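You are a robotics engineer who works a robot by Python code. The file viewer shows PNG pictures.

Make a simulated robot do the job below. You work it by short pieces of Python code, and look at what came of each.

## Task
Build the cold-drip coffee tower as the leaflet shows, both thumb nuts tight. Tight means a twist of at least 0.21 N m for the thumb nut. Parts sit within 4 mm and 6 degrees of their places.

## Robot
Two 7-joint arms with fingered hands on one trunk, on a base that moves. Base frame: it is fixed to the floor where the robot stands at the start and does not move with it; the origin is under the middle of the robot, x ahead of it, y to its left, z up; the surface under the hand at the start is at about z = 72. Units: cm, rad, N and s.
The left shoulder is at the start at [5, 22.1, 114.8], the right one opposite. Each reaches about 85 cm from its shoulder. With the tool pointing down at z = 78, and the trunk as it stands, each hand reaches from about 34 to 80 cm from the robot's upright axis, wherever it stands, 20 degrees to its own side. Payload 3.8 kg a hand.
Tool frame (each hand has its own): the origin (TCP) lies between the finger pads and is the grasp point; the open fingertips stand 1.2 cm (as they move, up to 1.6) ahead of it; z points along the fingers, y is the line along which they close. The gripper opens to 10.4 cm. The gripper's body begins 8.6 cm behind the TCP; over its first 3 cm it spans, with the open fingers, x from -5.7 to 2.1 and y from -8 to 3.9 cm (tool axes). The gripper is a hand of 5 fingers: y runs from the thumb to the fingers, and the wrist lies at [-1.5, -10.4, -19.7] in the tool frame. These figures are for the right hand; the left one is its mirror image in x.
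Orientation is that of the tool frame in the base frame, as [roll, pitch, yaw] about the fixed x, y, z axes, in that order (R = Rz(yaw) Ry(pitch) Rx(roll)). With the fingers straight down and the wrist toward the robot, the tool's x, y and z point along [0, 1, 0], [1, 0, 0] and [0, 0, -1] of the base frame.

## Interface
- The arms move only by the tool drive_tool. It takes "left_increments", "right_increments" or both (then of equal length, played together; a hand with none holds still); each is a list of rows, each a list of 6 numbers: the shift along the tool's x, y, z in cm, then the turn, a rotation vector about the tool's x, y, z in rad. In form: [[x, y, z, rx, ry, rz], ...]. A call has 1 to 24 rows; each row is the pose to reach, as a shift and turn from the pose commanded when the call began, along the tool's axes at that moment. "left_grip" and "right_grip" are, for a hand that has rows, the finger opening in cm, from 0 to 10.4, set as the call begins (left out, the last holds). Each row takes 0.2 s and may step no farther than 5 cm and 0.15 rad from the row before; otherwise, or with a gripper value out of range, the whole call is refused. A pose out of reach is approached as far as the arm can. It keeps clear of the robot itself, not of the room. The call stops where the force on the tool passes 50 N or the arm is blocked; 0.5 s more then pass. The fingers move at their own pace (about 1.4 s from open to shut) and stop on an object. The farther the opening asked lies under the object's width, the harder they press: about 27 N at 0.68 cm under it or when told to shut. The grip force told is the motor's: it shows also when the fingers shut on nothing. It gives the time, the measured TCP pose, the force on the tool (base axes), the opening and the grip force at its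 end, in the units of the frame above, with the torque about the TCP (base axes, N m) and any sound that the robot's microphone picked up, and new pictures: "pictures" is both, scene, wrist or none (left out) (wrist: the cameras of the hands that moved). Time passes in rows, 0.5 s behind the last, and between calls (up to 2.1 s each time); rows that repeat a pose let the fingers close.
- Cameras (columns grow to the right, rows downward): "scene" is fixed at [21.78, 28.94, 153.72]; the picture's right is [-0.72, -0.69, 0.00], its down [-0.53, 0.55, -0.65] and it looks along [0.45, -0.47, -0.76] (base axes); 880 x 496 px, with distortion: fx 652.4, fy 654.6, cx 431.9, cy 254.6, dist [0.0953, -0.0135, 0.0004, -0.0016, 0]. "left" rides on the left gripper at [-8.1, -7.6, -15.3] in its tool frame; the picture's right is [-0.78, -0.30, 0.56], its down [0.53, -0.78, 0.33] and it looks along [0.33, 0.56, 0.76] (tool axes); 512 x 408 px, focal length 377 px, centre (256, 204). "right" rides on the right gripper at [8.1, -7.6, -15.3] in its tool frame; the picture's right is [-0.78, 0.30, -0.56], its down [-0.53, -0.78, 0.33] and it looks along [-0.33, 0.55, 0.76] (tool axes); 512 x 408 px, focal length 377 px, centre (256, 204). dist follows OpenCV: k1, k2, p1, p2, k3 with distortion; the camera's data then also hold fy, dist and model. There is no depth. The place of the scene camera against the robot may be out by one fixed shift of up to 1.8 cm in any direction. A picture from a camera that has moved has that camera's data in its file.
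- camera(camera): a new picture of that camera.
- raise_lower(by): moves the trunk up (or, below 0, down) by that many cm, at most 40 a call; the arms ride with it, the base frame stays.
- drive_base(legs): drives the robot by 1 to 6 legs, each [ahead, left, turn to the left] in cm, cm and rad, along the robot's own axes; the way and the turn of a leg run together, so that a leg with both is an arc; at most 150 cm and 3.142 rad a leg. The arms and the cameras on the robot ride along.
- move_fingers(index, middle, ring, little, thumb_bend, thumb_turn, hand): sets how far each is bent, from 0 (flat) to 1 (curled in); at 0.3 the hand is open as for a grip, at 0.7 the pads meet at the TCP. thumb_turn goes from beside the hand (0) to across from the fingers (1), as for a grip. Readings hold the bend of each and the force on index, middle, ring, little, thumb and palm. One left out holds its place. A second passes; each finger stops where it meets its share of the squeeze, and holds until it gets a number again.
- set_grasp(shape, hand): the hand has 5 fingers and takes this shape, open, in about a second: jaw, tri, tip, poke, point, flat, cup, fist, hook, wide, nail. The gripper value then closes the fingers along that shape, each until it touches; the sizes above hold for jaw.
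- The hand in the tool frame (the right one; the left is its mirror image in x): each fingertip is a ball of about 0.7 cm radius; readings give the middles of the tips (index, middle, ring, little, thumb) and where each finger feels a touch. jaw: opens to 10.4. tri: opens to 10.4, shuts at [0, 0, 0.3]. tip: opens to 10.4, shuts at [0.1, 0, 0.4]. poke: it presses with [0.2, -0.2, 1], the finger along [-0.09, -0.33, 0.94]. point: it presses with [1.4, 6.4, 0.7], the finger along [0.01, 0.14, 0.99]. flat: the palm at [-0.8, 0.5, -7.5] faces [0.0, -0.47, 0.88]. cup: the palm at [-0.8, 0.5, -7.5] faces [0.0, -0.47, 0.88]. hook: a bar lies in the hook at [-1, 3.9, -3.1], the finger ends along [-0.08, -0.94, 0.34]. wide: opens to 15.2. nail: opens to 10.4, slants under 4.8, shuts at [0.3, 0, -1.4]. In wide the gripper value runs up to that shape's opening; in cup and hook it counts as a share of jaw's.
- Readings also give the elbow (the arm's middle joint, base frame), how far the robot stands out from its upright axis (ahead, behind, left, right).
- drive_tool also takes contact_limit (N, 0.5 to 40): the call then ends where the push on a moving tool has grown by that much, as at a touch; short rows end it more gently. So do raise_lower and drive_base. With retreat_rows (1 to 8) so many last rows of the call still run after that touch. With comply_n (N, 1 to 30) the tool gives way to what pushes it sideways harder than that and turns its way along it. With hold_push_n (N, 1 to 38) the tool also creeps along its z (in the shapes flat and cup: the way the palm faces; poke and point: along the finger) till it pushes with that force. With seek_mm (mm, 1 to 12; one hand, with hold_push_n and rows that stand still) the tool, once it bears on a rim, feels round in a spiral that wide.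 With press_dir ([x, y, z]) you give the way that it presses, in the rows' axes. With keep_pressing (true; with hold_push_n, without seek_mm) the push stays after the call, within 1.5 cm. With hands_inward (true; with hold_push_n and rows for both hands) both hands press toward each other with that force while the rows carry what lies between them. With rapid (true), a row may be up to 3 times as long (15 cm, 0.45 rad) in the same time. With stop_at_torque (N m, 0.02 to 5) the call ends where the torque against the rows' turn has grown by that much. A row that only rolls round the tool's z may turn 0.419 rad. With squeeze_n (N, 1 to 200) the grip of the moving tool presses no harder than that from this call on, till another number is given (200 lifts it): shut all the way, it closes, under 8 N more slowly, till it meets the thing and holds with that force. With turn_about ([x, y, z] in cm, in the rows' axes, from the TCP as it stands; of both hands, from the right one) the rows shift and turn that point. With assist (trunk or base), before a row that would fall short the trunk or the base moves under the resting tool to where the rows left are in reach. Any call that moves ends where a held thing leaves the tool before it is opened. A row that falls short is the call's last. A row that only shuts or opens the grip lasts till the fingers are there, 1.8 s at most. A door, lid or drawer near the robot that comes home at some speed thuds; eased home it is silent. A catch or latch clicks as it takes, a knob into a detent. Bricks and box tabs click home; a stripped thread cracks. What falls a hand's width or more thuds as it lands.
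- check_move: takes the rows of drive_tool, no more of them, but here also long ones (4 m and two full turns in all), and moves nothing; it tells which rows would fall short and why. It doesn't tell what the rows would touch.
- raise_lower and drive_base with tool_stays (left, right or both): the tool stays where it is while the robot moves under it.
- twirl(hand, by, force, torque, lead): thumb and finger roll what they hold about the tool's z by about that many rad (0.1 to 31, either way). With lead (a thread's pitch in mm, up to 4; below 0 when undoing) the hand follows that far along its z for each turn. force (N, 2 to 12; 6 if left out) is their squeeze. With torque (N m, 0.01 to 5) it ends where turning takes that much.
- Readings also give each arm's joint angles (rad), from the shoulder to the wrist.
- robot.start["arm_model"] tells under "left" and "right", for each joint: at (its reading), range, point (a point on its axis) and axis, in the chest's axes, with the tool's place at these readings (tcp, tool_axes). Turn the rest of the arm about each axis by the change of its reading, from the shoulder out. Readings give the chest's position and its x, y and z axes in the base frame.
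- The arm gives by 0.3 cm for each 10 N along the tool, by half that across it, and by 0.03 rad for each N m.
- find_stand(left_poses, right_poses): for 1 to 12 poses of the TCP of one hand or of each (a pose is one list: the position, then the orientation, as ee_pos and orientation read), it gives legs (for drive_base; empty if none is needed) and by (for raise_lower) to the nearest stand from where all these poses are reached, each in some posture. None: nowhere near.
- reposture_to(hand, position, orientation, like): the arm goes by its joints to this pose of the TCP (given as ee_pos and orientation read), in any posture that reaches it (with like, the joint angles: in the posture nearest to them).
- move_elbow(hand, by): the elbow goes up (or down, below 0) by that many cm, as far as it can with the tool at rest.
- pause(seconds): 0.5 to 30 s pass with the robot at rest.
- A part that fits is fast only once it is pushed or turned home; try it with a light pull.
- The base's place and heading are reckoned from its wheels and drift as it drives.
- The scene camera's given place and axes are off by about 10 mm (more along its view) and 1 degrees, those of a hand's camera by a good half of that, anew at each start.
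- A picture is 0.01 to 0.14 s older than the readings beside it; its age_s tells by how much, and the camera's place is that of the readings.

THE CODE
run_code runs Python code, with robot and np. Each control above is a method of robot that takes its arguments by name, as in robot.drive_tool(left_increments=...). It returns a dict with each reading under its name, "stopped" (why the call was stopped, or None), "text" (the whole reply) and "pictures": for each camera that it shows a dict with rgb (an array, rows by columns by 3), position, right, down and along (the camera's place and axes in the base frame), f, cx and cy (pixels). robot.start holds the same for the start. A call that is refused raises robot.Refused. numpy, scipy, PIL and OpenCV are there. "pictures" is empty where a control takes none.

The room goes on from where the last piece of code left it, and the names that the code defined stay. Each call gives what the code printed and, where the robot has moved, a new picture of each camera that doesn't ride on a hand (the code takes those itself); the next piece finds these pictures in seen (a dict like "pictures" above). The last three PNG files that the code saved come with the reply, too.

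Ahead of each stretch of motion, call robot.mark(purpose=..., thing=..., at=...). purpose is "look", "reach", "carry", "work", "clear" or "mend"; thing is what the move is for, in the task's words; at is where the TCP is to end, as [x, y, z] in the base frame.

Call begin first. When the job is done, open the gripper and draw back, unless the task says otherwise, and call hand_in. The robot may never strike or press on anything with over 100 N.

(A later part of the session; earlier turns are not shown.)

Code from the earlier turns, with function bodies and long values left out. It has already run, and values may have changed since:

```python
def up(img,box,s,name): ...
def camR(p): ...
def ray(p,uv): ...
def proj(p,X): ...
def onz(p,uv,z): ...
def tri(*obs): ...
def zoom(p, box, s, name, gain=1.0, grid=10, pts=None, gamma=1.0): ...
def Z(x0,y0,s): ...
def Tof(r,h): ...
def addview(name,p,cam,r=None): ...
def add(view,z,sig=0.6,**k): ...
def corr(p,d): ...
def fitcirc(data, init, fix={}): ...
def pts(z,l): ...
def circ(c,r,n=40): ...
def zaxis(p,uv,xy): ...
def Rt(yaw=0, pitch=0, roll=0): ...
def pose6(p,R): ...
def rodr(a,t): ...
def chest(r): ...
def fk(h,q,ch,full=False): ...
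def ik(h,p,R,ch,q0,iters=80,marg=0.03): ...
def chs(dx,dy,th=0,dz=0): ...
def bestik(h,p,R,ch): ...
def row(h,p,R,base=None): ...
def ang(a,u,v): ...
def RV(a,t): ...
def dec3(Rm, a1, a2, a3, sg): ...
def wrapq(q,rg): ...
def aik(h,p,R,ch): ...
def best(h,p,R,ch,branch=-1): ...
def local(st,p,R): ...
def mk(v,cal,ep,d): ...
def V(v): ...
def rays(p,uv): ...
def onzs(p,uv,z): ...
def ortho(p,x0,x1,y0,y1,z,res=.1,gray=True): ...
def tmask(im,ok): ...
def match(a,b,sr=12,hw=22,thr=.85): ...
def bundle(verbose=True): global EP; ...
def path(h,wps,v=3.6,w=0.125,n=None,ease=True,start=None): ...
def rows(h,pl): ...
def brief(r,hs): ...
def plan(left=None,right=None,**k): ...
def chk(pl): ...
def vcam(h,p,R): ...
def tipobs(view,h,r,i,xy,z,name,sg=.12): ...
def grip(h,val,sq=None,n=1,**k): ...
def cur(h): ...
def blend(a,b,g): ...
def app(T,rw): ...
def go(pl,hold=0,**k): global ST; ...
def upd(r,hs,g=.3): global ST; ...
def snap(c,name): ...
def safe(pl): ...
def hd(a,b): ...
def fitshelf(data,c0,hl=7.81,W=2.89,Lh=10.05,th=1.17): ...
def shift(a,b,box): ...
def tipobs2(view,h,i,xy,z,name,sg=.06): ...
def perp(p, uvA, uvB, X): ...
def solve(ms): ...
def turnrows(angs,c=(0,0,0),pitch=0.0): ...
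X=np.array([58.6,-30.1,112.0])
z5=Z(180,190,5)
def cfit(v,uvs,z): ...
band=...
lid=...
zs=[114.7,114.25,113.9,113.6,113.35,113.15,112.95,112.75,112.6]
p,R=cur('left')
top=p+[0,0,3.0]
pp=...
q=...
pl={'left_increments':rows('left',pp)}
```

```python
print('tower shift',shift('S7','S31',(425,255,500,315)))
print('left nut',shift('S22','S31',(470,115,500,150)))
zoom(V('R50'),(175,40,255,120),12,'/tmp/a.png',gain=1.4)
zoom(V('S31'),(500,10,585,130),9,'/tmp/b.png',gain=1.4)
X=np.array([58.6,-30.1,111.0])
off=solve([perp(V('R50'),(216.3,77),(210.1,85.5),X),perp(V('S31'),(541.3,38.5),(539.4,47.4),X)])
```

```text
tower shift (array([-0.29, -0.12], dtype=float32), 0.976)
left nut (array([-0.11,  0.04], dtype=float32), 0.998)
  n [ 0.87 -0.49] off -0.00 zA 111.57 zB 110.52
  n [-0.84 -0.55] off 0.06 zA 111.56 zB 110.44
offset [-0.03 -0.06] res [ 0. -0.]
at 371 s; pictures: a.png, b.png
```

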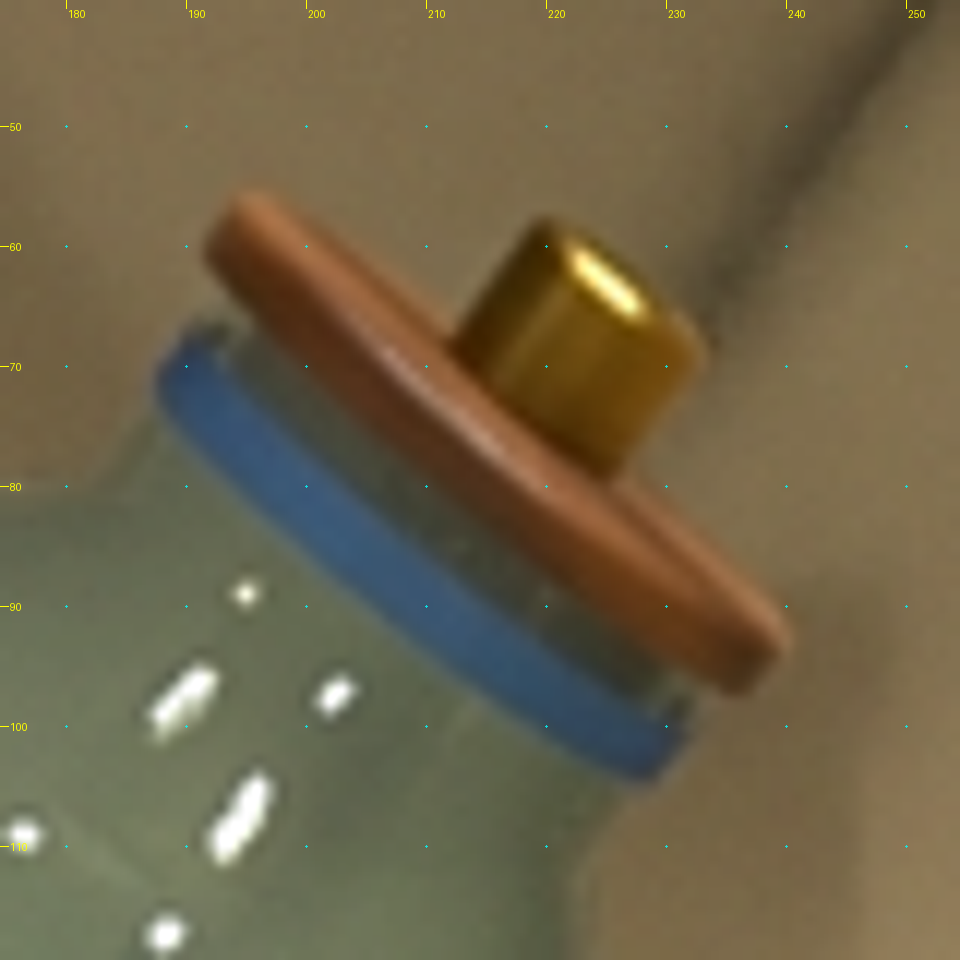

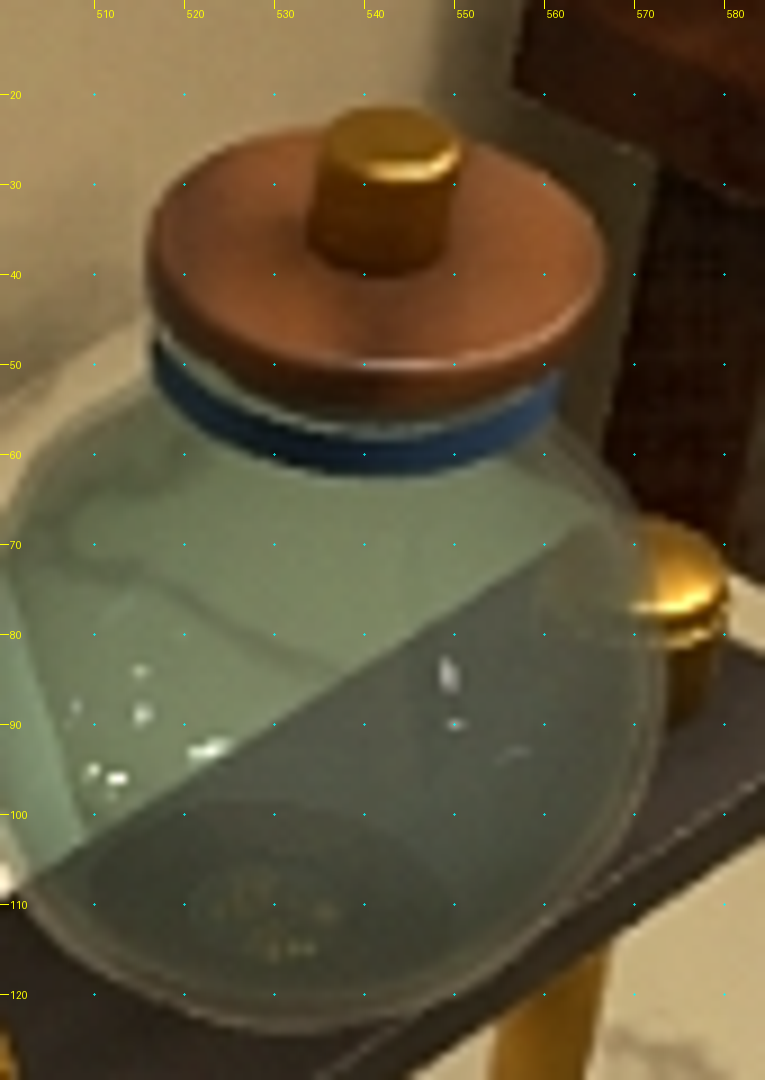

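Request:
hand_in()

```text
Handed in.
```

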